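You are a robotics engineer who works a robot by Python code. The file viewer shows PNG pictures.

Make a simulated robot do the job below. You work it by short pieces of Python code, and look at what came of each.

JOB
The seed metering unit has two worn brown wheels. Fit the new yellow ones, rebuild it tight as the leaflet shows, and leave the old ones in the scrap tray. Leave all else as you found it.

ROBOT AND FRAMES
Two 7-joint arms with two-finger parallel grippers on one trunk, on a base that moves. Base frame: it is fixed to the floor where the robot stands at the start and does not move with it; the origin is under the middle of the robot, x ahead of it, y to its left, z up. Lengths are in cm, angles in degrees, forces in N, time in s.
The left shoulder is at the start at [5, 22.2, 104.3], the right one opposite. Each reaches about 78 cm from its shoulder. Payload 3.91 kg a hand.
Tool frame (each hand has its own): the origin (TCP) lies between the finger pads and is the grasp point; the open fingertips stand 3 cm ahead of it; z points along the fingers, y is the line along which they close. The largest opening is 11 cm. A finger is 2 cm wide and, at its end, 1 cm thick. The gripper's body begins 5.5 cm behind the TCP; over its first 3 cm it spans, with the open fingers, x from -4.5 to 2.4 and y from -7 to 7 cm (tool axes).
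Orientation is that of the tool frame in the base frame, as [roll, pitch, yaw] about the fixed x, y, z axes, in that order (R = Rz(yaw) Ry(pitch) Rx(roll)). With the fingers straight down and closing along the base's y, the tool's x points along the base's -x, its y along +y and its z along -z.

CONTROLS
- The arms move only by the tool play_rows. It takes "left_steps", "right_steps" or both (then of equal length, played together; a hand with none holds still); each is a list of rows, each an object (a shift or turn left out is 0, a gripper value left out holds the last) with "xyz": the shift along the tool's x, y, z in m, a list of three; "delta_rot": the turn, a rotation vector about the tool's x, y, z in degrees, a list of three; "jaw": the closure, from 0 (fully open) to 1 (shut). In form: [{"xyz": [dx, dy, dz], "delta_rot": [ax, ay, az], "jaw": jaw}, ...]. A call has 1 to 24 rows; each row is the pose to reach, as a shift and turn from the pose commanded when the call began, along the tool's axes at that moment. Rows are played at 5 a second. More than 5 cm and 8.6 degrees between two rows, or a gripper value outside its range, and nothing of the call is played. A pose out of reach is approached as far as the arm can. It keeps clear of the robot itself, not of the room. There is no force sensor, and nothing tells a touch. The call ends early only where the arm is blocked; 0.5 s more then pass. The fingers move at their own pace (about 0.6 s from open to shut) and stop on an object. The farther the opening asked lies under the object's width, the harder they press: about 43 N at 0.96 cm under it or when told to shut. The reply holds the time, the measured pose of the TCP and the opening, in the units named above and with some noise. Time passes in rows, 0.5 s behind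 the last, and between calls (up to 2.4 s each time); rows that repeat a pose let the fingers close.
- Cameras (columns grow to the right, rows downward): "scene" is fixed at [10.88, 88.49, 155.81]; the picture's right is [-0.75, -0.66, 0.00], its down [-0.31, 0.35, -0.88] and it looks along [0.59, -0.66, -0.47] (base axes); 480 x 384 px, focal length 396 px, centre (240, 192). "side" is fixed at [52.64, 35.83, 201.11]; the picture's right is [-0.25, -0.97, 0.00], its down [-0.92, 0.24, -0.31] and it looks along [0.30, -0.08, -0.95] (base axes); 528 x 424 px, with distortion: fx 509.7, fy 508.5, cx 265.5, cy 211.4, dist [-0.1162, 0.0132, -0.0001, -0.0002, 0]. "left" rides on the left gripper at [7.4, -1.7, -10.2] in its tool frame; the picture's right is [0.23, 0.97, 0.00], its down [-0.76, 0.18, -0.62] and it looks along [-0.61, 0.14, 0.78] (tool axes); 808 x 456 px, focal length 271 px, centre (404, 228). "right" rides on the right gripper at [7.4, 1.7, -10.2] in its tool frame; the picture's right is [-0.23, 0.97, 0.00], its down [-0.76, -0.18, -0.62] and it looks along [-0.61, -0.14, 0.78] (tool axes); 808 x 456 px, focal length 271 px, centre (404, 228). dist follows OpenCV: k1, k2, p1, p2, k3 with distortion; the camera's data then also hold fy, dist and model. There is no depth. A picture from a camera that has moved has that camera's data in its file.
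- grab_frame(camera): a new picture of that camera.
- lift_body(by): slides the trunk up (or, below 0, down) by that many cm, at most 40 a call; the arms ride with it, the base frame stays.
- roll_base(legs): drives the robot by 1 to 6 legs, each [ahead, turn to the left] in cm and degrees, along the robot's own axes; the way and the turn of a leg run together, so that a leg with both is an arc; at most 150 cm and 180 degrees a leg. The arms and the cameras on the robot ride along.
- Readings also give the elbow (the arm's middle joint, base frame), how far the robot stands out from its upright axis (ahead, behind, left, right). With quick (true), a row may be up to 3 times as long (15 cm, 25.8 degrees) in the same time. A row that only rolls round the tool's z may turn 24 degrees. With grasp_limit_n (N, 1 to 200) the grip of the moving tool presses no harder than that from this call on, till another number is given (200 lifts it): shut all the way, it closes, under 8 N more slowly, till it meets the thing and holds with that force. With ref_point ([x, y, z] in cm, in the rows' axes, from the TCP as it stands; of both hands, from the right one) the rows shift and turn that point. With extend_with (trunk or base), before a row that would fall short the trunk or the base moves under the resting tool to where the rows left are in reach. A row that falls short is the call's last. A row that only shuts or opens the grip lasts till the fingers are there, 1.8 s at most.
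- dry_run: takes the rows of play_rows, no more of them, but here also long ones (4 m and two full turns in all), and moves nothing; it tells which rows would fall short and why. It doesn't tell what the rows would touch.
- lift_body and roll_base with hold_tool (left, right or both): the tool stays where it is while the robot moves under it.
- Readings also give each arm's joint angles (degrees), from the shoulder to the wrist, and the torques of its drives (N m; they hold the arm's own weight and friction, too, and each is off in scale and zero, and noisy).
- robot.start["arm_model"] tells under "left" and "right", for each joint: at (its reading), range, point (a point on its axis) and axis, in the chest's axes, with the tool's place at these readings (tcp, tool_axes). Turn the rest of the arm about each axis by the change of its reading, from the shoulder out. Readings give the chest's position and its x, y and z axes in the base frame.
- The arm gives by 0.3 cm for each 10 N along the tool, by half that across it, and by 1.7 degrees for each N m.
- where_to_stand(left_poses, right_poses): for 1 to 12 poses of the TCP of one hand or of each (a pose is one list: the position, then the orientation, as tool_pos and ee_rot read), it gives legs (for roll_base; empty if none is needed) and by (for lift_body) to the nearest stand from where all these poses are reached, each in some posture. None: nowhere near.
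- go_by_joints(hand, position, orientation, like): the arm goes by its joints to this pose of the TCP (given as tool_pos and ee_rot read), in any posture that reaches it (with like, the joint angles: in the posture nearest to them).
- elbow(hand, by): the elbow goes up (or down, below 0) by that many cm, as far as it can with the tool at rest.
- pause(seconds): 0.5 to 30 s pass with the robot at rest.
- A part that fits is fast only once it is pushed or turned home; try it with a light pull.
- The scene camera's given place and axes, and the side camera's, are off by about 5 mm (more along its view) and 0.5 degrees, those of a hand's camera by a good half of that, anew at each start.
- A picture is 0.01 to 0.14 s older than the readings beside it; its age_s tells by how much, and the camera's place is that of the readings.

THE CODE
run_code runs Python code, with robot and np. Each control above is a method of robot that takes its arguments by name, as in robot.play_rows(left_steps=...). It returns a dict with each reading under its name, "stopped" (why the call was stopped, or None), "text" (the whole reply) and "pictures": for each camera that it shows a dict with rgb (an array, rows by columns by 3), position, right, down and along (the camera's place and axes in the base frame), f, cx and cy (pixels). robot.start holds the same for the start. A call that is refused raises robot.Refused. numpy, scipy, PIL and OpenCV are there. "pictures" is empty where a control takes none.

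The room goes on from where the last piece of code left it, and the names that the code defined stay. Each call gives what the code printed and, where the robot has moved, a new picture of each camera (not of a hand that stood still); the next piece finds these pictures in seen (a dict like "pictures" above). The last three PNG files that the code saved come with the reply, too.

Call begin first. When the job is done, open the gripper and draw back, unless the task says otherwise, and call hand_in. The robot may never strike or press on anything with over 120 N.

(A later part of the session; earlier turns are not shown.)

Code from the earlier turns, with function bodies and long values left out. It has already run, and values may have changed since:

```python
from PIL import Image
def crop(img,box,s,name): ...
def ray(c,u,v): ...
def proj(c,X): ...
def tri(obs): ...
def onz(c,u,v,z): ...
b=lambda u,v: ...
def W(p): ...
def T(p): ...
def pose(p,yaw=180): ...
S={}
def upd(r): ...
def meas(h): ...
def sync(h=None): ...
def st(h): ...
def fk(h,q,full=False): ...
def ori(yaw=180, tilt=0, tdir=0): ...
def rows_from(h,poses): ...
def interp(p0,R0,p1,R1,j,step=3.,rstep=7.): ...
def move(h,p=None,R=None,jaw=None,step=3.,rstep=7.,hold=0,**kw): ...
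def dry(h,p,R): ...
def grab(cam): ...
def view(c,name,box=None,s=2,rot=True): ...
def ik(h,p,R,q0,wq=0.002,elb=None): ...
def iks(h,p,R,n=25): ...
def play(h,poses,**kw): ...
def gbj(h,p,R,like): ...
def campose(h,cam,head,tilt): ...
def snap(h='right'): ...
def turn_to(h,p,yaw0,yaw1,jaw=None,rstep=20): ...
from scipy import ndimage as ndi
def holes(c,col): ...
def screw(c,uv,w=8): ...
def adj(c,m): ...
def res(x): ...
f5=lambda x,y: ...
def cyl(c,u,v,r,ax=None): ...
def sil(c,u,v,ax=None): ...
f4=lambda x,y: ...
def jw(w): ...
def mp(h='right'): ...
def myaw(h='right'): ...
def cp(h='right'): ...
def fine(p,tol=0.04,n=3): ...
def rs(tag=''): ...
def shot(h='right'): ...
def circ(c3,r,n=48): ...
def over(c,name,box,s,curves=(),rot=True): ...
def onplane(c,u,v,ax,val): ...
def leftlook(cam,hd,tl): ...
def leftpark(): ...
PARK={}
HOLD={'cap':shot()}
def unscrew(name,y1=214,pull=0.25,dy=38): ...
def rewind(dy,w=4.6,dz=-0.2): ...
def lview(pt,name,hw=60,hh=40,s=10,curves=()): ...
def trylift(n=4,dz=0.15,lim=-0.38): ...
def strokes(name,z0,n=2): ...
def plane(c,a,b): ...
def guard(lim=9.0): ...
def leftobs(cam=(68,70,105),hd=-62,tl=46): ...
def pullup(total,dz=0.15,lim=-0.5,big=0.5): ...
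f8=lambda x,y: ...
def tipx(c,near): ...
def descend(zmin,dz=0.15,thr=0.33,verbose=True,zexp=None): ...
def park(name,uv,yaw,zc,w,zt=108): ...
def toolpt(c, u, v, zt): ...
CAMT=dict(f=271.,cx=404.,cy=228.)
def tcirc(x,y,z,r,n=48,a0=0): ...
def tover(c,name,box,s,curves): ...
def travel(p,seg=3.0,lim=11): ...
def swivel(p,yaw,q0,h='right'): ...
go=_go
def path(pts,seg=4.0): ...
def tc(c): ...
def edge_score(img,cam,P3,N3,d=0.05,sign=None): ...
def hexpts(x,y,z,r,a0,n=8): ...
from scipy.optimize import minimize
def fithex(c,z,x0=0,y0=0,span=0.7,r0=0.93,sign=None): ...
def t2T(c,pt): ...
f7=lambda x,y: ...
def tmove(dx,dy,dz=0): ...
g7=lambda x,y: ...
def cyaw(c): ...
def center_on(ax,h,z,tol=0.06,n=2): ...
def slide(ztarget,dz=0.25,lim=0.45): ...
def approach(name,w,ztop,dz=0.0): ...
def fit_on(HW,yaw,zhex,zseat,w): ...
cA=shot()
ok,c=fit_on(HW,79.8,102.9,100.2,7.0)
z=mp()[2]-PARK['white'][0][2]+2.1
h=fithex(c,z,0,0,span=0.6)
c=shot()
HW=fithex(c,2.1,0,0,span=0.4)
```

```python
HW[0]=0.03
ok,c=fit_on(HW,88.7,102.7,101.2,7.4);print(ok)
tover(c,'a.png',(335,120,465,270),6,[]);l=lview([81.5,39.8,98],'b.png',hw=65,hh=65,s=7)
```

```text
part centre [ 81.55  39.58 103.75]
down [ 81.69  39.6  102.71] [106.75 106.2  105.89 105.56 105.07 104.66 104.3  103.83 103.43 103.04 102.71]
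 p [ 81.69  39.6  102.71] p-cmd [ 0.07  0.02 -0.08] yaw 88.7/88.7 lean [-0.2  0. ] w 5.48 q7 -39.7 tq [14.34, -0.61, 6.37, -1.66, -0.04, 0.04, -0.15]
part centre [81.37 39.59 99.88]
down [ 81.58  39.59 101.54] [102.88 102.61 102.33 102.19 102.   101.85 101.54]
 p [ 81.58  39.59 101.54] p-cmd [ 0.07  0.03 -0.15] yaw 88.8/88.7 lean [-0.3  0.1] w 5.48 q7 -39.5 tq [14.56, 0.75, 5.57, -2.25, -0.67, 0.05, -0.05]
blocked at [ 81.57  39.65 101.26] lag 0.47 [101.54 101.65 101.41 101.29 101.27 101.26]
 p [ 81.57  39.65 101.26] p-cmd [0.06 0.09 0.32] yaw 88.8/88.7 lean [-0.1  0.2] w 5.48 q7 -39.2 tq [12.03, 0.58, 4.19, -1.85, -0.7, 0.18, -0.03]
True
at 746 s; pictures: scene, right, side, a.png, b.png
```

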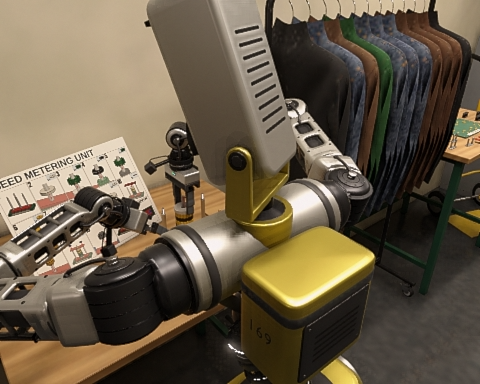

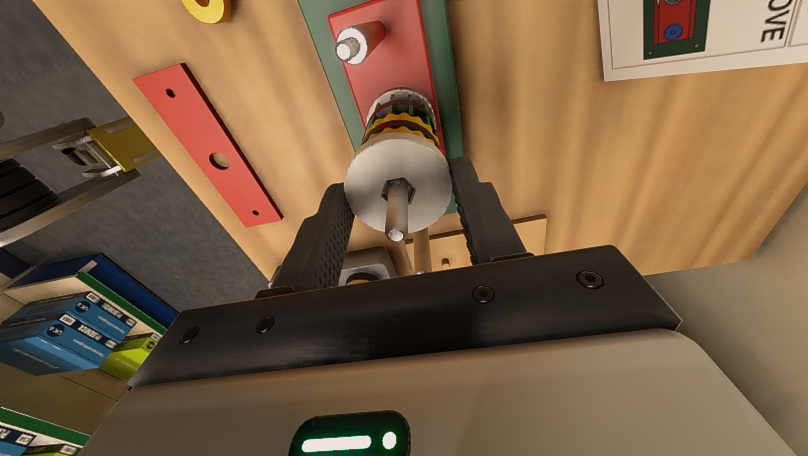

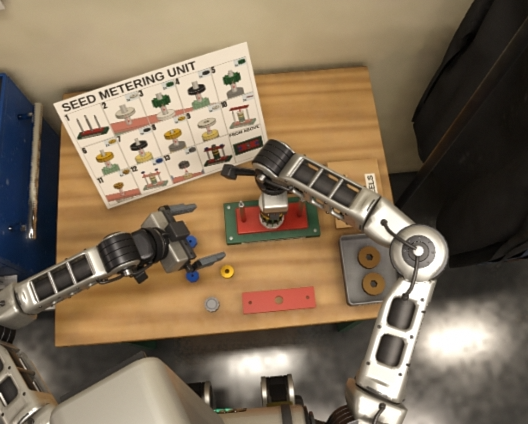

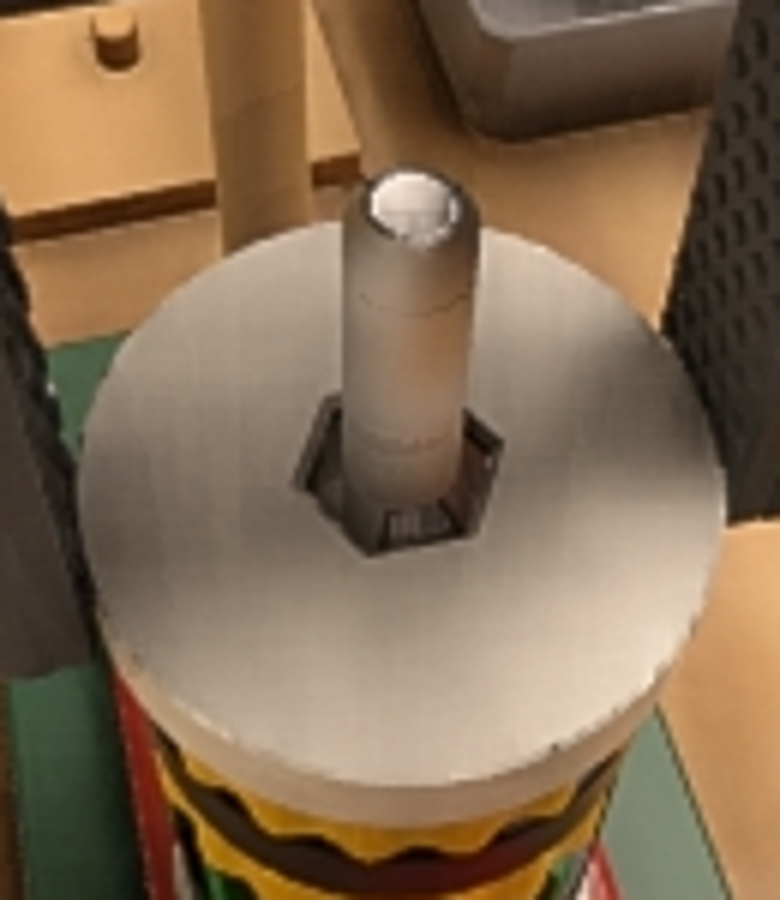

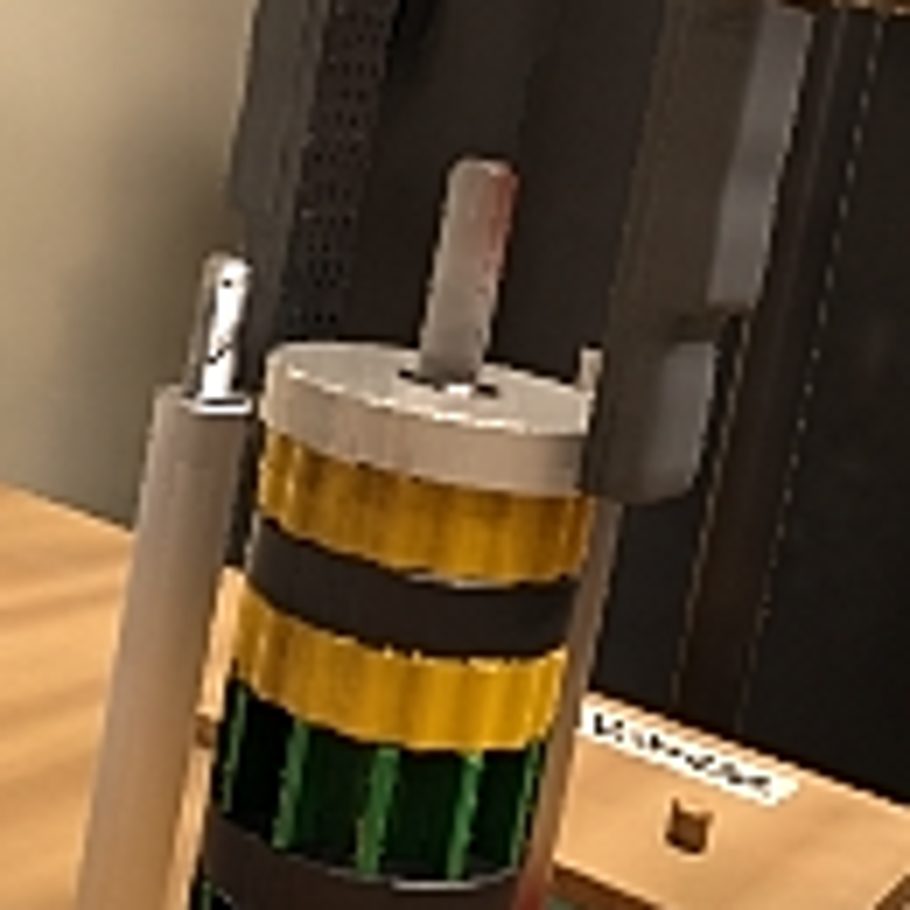

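```python
go(w=7.4,hold=2);go(dp=[0,0,3],step=1.0);go(dp=[0,0,108-mp()[2]],step=2)
LW=lview([81.5,39.8,96],'c.png',hw=60,hh=65,s=6)
leftpark()
def circpts(x,y,z,r,n=36,a0=0,a1=360):
    a=np.radians(np.linspace(a0,a1,n,endpoint=False));N=np.stack([np.cos(a),np.sin(a),0*a],1);return np.array([x,y,z])+r*N,N
def fitcirc(c,z,x0,y0,r0,span=0.5,sign=None,freez=False,d=0.04):
    img=ndi.gaussian_filter(c['rgb'].astype(float),(0.5,0.5,0))
    f=(lambda p:-edge_score(img,CAMT,*circpts(p[0],p[1],z,p[2]),d=d,sign=sign).mean())
    best=sorted((f([x,y,r0]),x,y) for x in np.arange(x0-span,x0+span+.01,0.05) for y in np.arange(y0-span,y0+span+.01,0.05))
    out=[]
    for _,x,y in best[:3]:
        p0=np.array([x,y,r0]);s=minimize(f,p0,method='Nelder-Mead',options=dict(initial_simplex=np.vstack([p0,p0+np.eye(3)*0.025]),xatol=.002,fatol=1e-3));out.append((s.fun,s.x))
    out.sort(key=lambda o:o[0]);return out[0][1]
rc=fitcirc(HOLD['plate2'],2.6,0,-0.1,0.95);rl=fitcirc(HOLD['plate2'],2.6,6.55,-0.1,0.39);print('ref',rc,rl)
PARK['plate']=(np.array([62.5,40.05,88.15]),89.3)
c=approach('plate',6.6,2.6);z=mp()[2]-88.15+2.6;rs()
a=fitcirc(c,z,0,0,0.95);b_=fitcirc(c,z,6.55,0,0.39);print(z,a,b_,np.degrees(np.arctan2(b_[1]-a[1],b_[0]-a[0])))
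Image.fromarray(np.hstack([tover(HOLD['plate2'],None,(320,10,470,280),4,[tcirc(*rc[:2],2.6,rc[2]),tcirc(*rl[:2],2.6,rl[2])]),tover(c,None,(320,10,470,280),4,[tcirc(*a[:2],z,a[2]),tcirc(*b_[:2],z,b_[2])])])).save('a.png')
```

```text
ref [-0.24 -0.1   0.99] [ 6.51 -0.07  0.41]
 p [62.39 40.18 89.64] p-cmd [-0.18  0.26 -0.15] yaw 89.4/89.3 lean [-0.2  0.1] w 6.62 q7 -1.4 tq [10.76, 0.31, 5.53, 0.2, 0.0, 0.08, -0.09]
4.0899999999999945 [-0.17 -0.02  0.98] [6.53 0.03 0.4 ] 0.4231006748157016
at 757 s; pictures: scene, right, left, side, c.png, a.png
```

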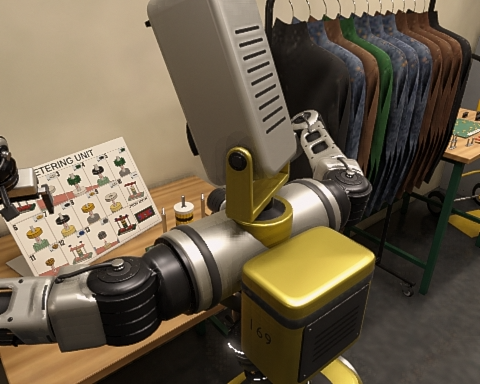

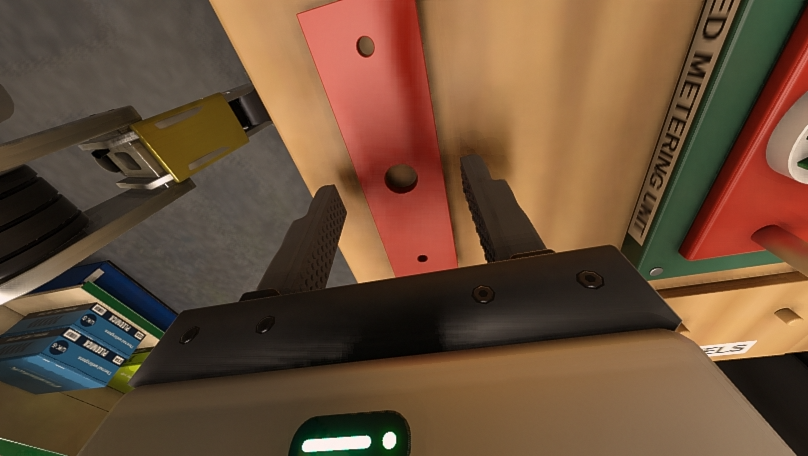

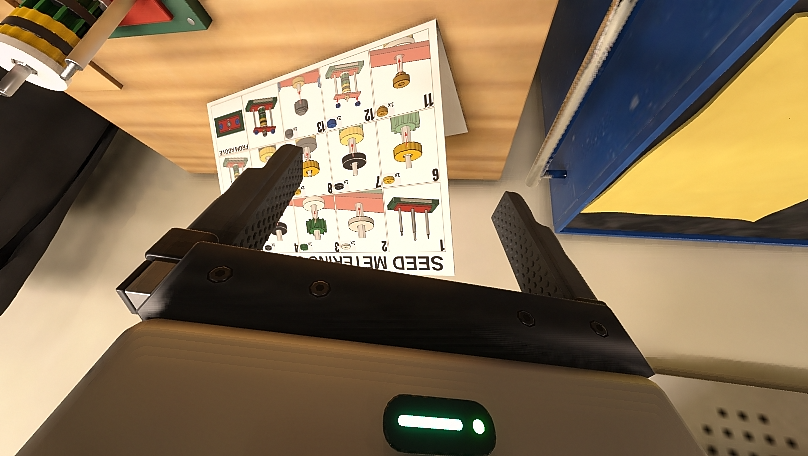

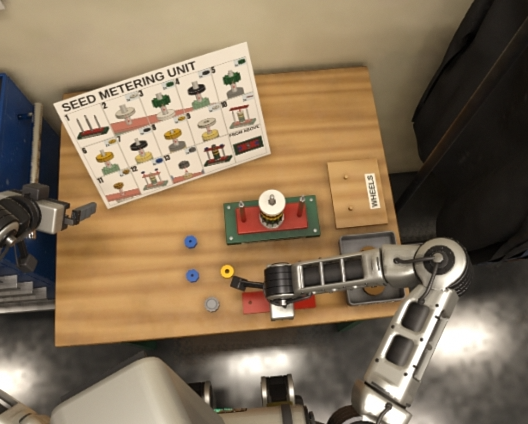

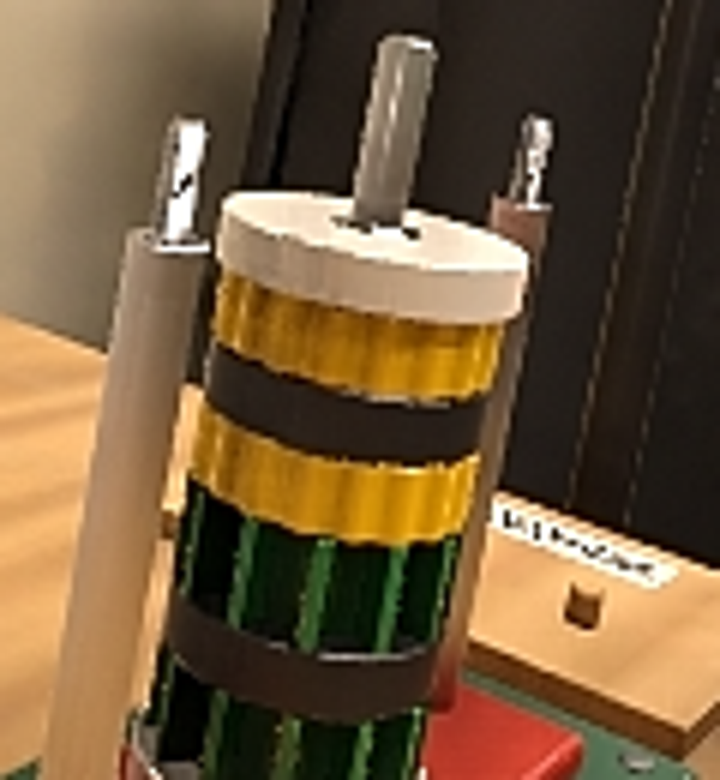

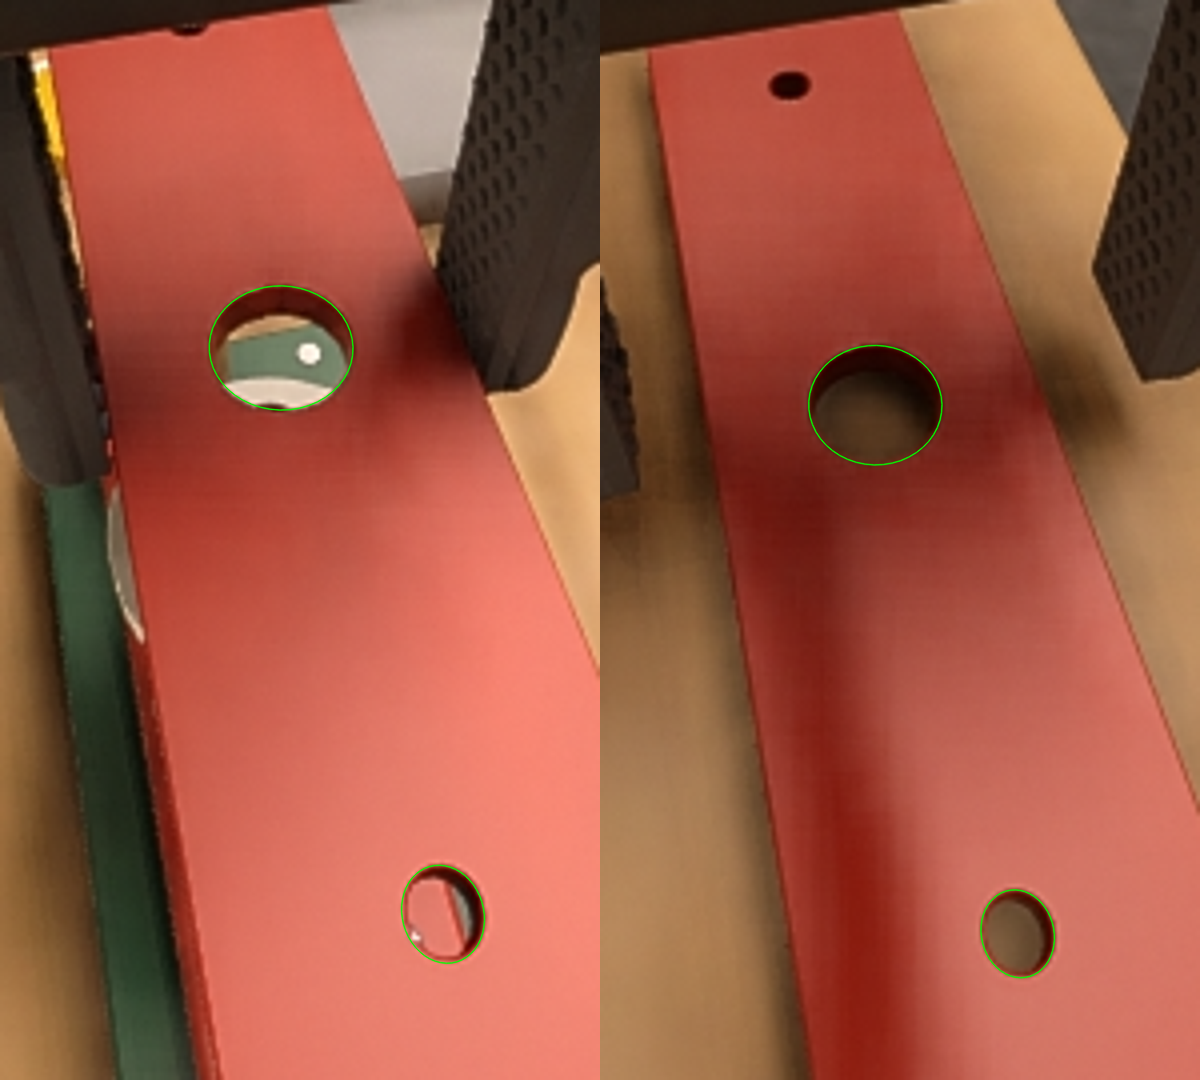

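```python
tmove(0,0.06);go(dp=[0,0,88.4-mp()[2]],step=0.8);assert descend(87.2);go(dp=[0,0,0.25],hold=1);rs()
go(w=0,grasp_limit_n=25);rs('grip');go(dp=[0,0,2.5],step=0.8);go([*cp()[:2],108]);go([81.5,39.8,108]);leftobs((68,70,104.5),-64,46)
def fitplate(c,L=6.6):
    z=2.35
    for i in range(2):
        a=fitcirc(c,z,0,-0.1,0.95,span=0.4);b_=fitcirc(c,z,6.55,-0.1,0.4,span=0.4);d=np.hypot(*(b_[:2]-a[:2]));z=(z+10.25)*L/d-10.25
    return z,a,b_
print('ref',fitplate(HOLD['plate2']));c=shot();zp,a,b_=fitplate(c);print(zp,a,b_);rs()
print('ref pose',T(HOLD['plate0']['tp']),cyaw(HOLD['plate0']),T(HOLD['plate1']['tp']))
tover(c,'a.png',(320,10,470,280),4,[tcirc(*a[:2],zp,a[2]),tcirc(*b_[:2],zp,b_[2])])
l=lview([81.5,39.8,101],'b.png',hw=75,hh=55,s=7)
```

```text
contact at [62.63 39.94 87.93] [88.32 88.24 87.94 87.94 87.93 87.93]
 p [62.66 39.91 88.2 ] p-cmd [ 0.03 -0.01 -0.02] yaw 89.4/89.3 lean [-0.1  0.1] w 6.62 q7 -1.4 tq [10.75, 0.46, 5.61, 0.99, -0.03, 0.11, -0.07]
grip p [62.64 39.92 88.22] p-cmd [0.02 0.   0.  ] yaw 89.4/89.3 lean [-0.2  0.1] w 4.77 q7 -1.4 tq [10.79, -0.18, 5.7, 0.65, -0.18, 0.07, 0.01]
ref (np.float64(2.3205374299962784), array([-0.07, -0.06,  0.97]), array([ 6.53, -0.02,  0.4 ]))
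2.45361217742197 [ 0.16 -0.06  0.96] [ 6.76 -0.02  0.4 ]
 p [ 81.68  39.82 107.94] p-cmd [ 0.18  0.02 -0.06] yaw 89.4/89.3 lean [-0.1  0.2] w 4.77 q7 -41.2 tq [15.35, -0.66, 6.7, -2.05, -0.05, -0.02, -0.02]
ref pose [ 81.52  39.8  102.61] 89.4 [ 81.39  39.87 104.69]
at 770 s; pictures: scene, right, left, side, a.png, b.png
```

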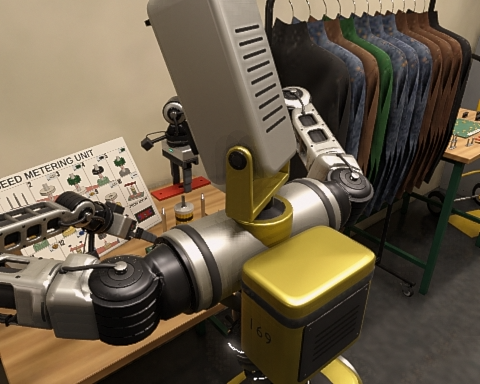

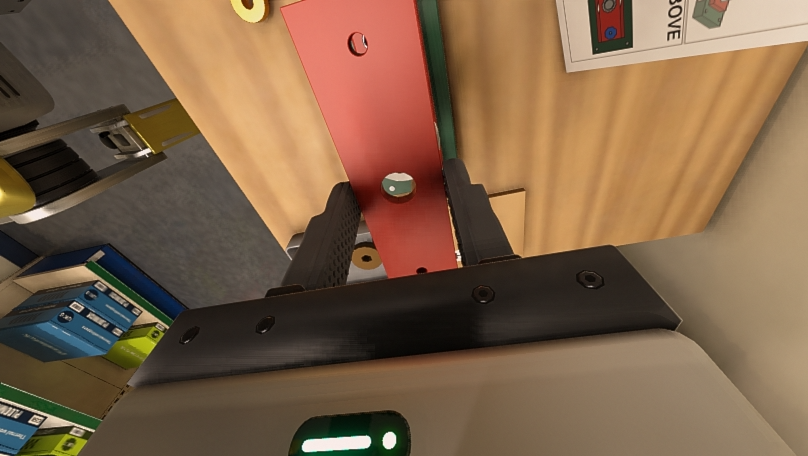

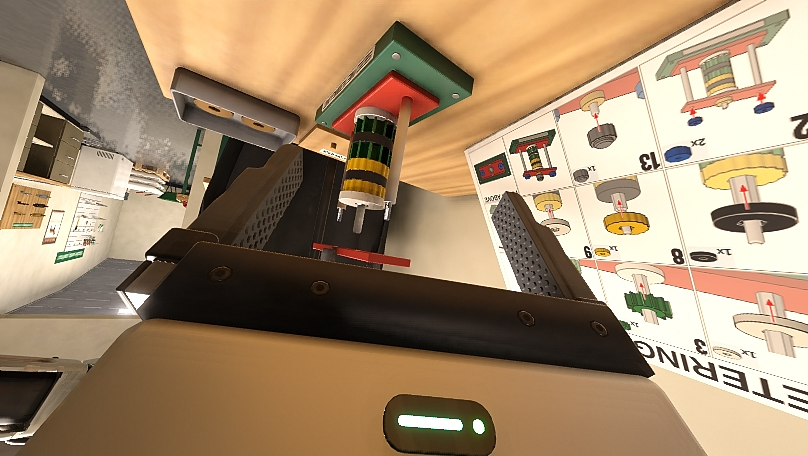

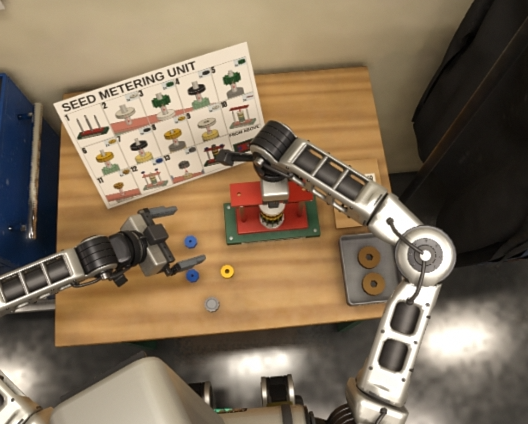

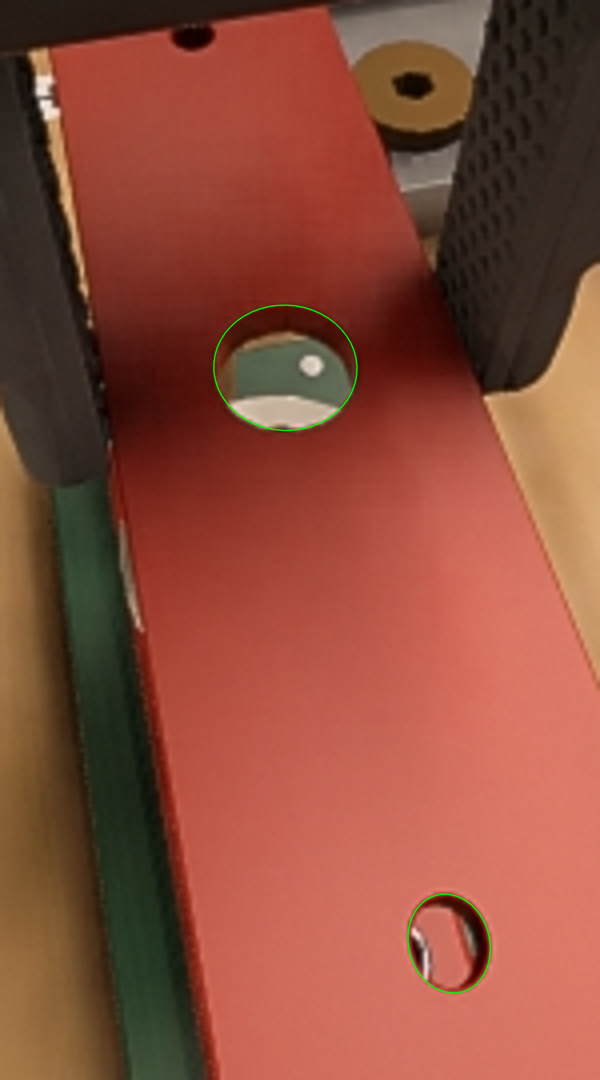

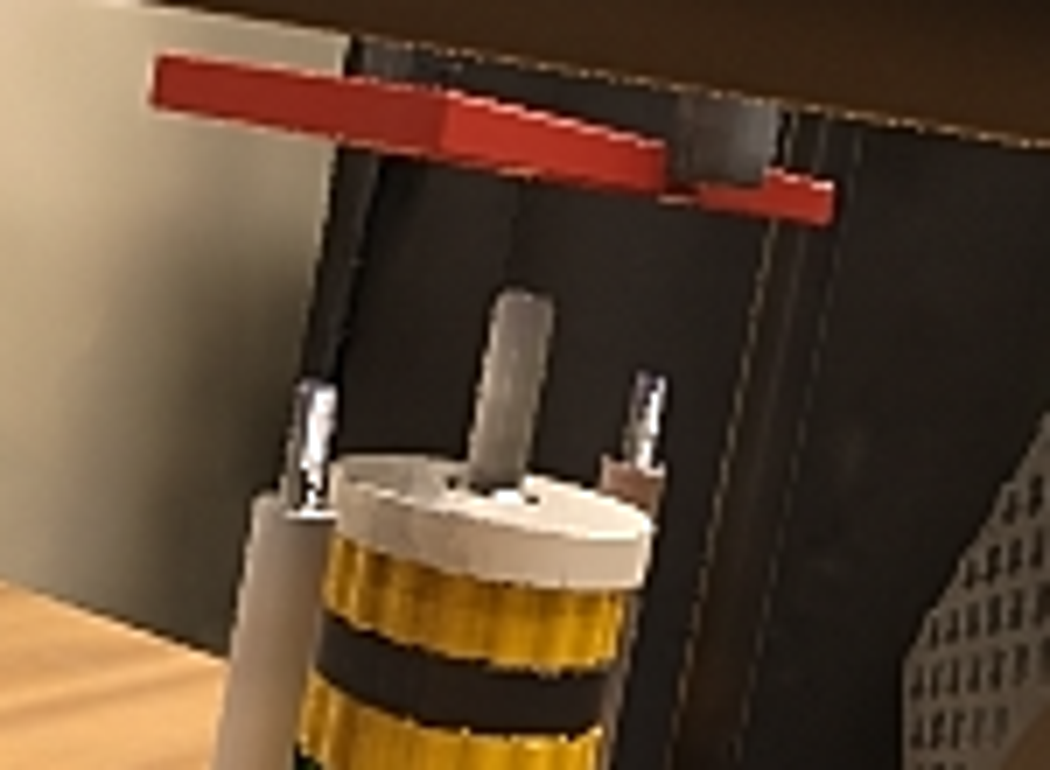

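```python
HP=np.array([a[0],a[1]]);HPL=np.array(b_[:2])
go(dp=[0,0,106.3-mp()[2]]);center_on([81.46,39.68],HP,2.45)
ok,lag=slide(104.85,dz=0.3);rs();c=shot()
zt=mp()[2]
tover(c,'a.png',(330,10,440,220),7,[tcirc(*HP,2.45,0.96),tcirc(*HPL,2.45,0.4),tcirc(*HP,zt-102.5,0.35),tcirc(*HPL,zt-101.15,0.22)])
l=lview([81.5,41,101],'b.png',hw=65,hh=35,s=10)
```

```text
part centre [ 81.48  39.7  103.83]
down [ 81.45  39.58 104.85] [106.28 105.93 105.76 105.33 105.02 104.92 104.85]
 p [ 81.45  39.58 104.85] p-cmd [ 0.03  0.   -0.04] yaw 89.4/89.3 lean [-0.2  0.1] w 4.77 q7 -40.2 tq [14.59, -0.04, 7.25, -1.83, -0.15, -0.05, -0.02]
at 774 s; pictures: scene, right, side, a.png, b.png
```

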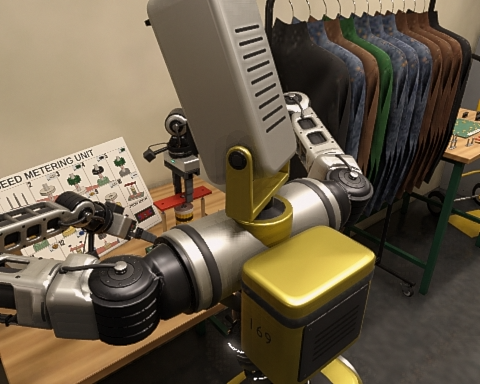

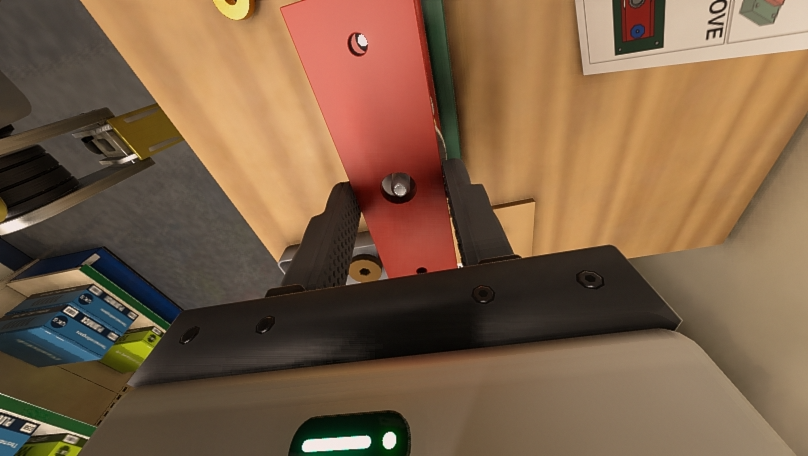

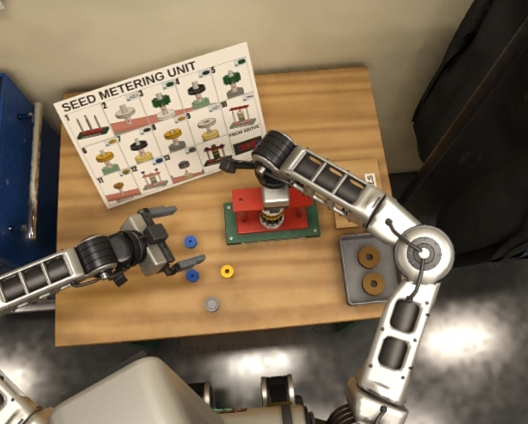

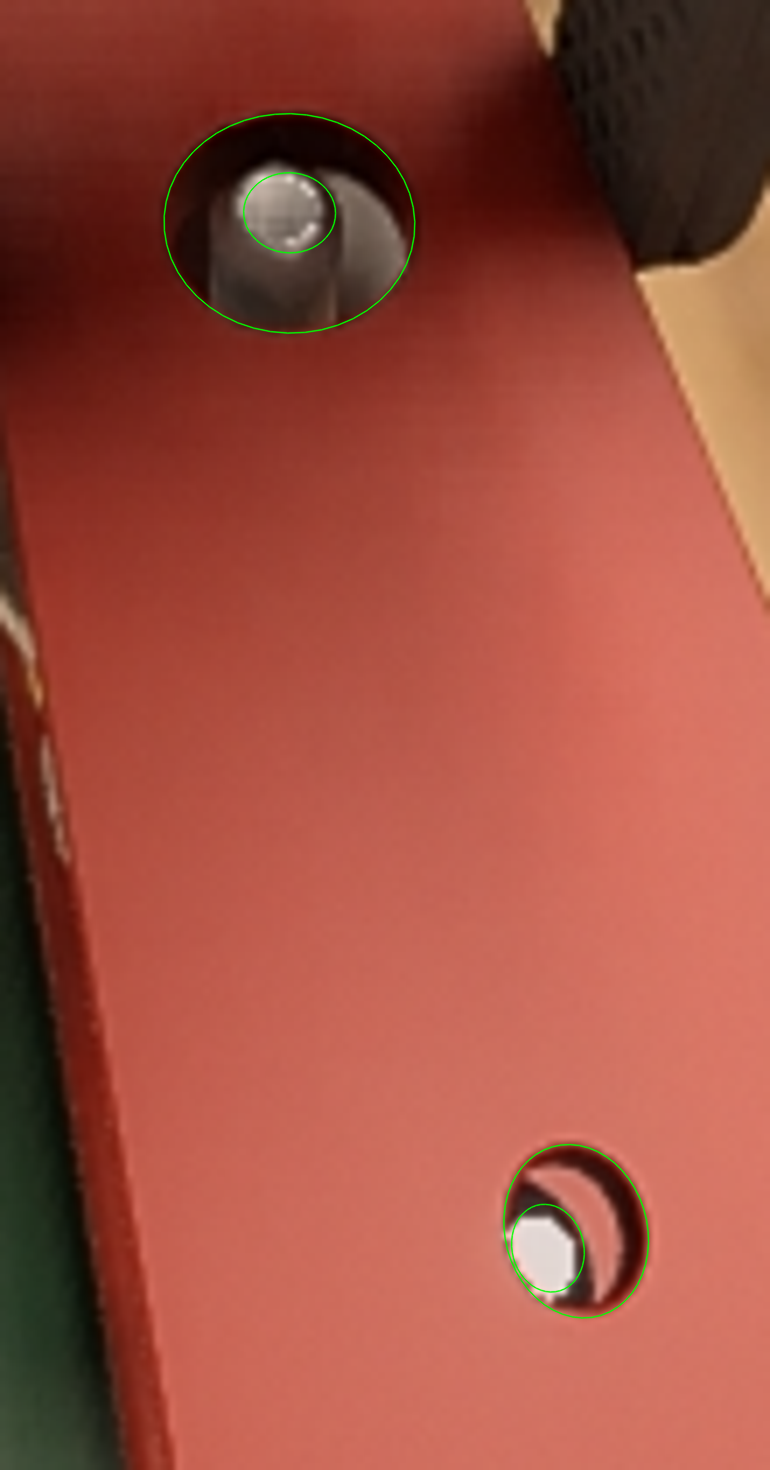

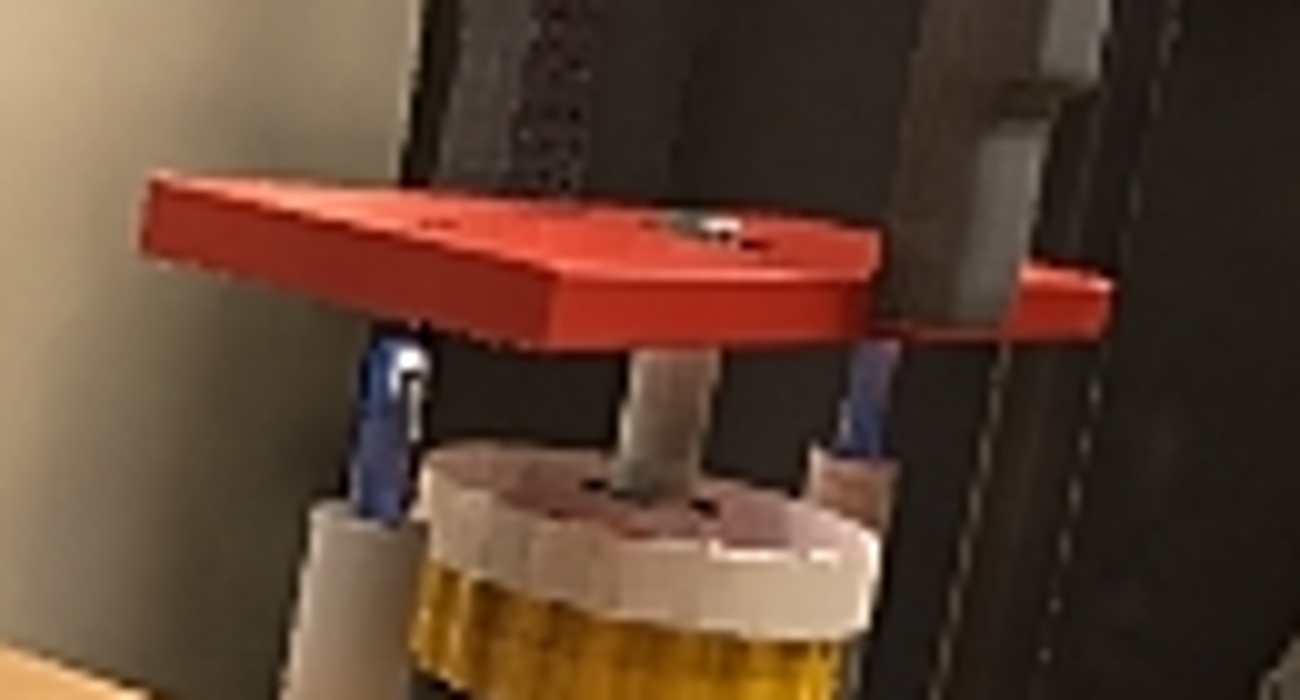

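```python
go(dp=[0.06,0,-0.1]);ok,lag=slide(103.2,dz=0.15,lim=0.4);rs()
if ok: ok2,lag=slide(102.0,dz=0.15,lim=0.33);rs()
c=shot();tover(c,'a.png',(330,10,440,280),5,[])
l=lview([81.5,41,100.5],'b.png',hw=65,hh=35,s=10)
```

```text
blocked at [ 81.49  39.63 103.86] lag 0.47 [104.84 104.54 104.45 104.24 103.99 103.97 103.9  103.85 103.86]
 p [ 81.49  39.63 103.86] p-cmd [0.01 0.05 0.27] yaw 89.3/89.3 lean [-0.2  0.1] w 4.77 q7 -40.0 tq [14.87, -0.5, 7.04, -2.04, 0.02, 0.1, 0.02]
at 779 s; pictures: scene, right, side, a.png, b.png
```

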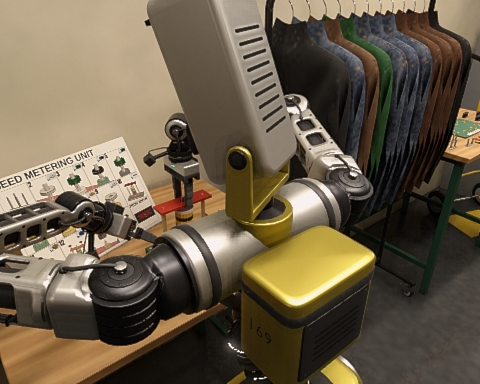

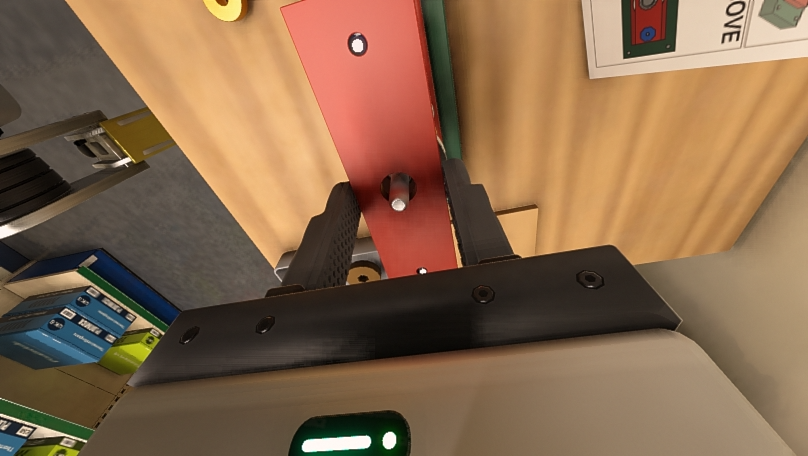

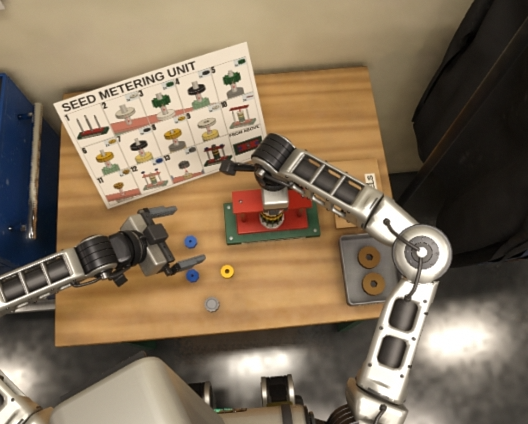

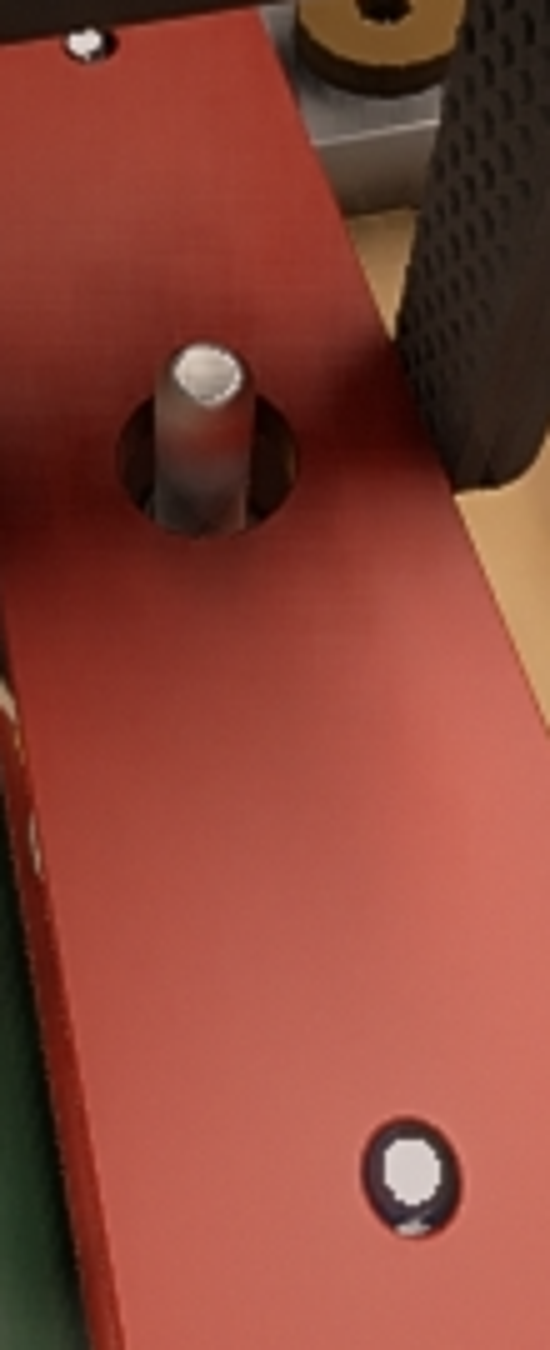

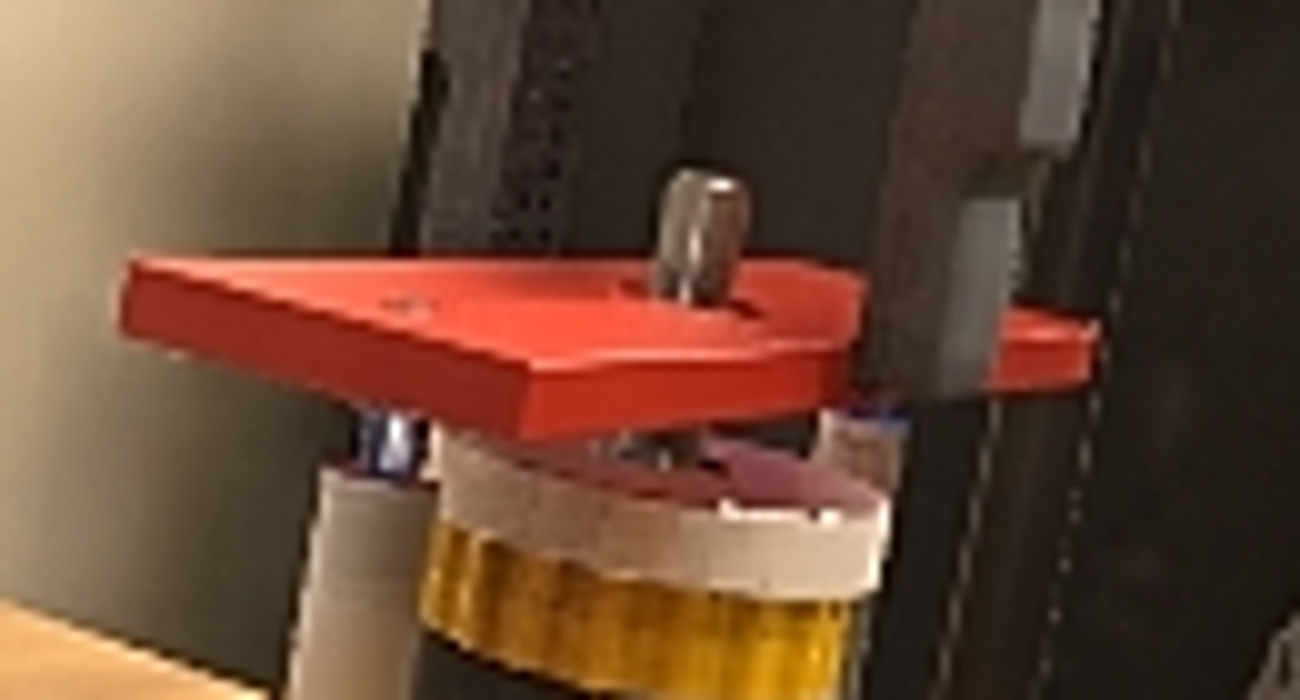

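```python
def push(ztarget,dz=0.15,dt=2.3,lim=0.65):
    # go down until shoulder torque drops (contact) together with a lag
    t0=np.mean([S['right_joint torques'][0]]);log=[];zs=[mp()[2]];ts=[t0];n=0
    while mp()[2]>ztarget:
        go(dp=[0,0,-dz]);zs.append(mp()[2]);ts.append(S['right_joint torques'][0])
        lag=max(k*dz-(zs[-1-k]-zs[-1]) for k in range(1,len(zs)))
        base=np.median(ts[:max(2,len(ts)-3)])
        if (lag>0.3 and base-ts[-1]>dt) or lag>lim:
            print('contact',mp(),'lag',round(lag,2),np.array(zs),np.array(ts));return True,lag
    print('reached',mp(),np.array(zs),np.array(ts));return False,0
ok,lag=push(102.0);rs()
l=lview([81.5,41,100.5],'b.png',hw=65,hh=35,s=10)
```

```text
contact [ 81.53  39.53 102.62] lag 0.45 [103.86 103.46 103.31 103.15 103.   102.92 102.62 102.62 102.62 102.62] [14.87 14.53 15.06 14.88 15.17 15.02 14.62 13.2  11.37 10.24]
 p [ 81.53  39.53 102.62] p-cmd [ 0.06 -0.05  0.38] yaw 89.3/89.3 lean [-0.1  0.1] w 4.77 q7 -39.9 tq [10.24, -0.91, 4.7, -0.93, -0.19, -0.34, -0.03]
at 783 s; pictures: scene, right, side, b.png
```

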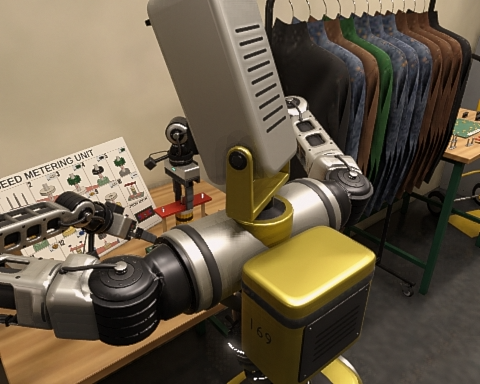

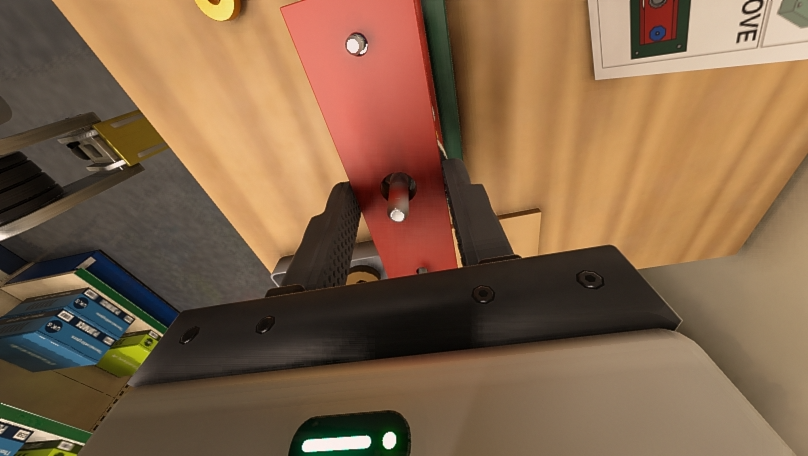

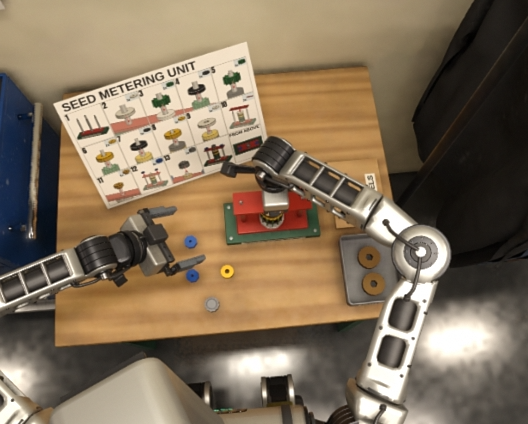

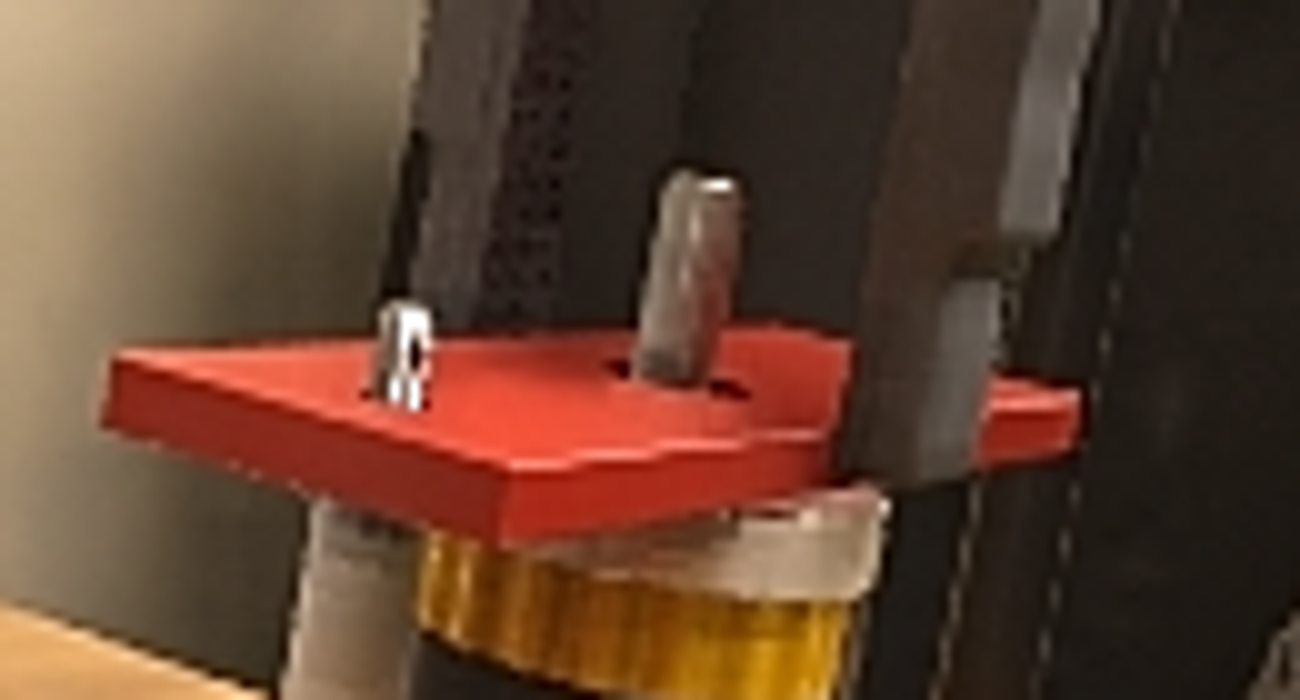

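```python
go(dp=[0,0,lag-0.12]);go(w=6.6,hold=2);go(dp=[0,0,3],step=1.0);go(dp=[0,0,109-mp()[2]],step=2)
leftpark()
rb=fitcirc(HOLD['bush'],2.2,0,-0.1,1.48,span=0.4);print('ref',rb)
c=approach('bush',4.8,2.2);z=mp()[2]-PARK['bush'][0][2]+2.2;a=fitcirc(c,z,0,0,0.54,span=0.5);a2=fitcirc(c,z,a[0],a[1],1.48,span=0.15);print(z,a,a2);rs()
tover(c,'c.png',(345,120,455,230),7,[tcirc(*a[:2],z,a[2]),tcirc(*a2[:2],z,a2[2])])
```

```text
ref [-0.23 -0.13  1.51]
3.729999999999987 [-0.26 -0.05  0.55] [-0.23 -0.02  1.53]
 p [70.08 51.11 90.21] p-cmd [ 0.11 -0.14  0.01] yaw 150.0/150.0 lean [-0.  -0.1] w 4.83 q7 -67.8 tq [12.71, 0.35, 6.09, 0.03, -0.1, -0.04, -0.03]
at 795 s; pictures: scene, right, left, side, c.png
```

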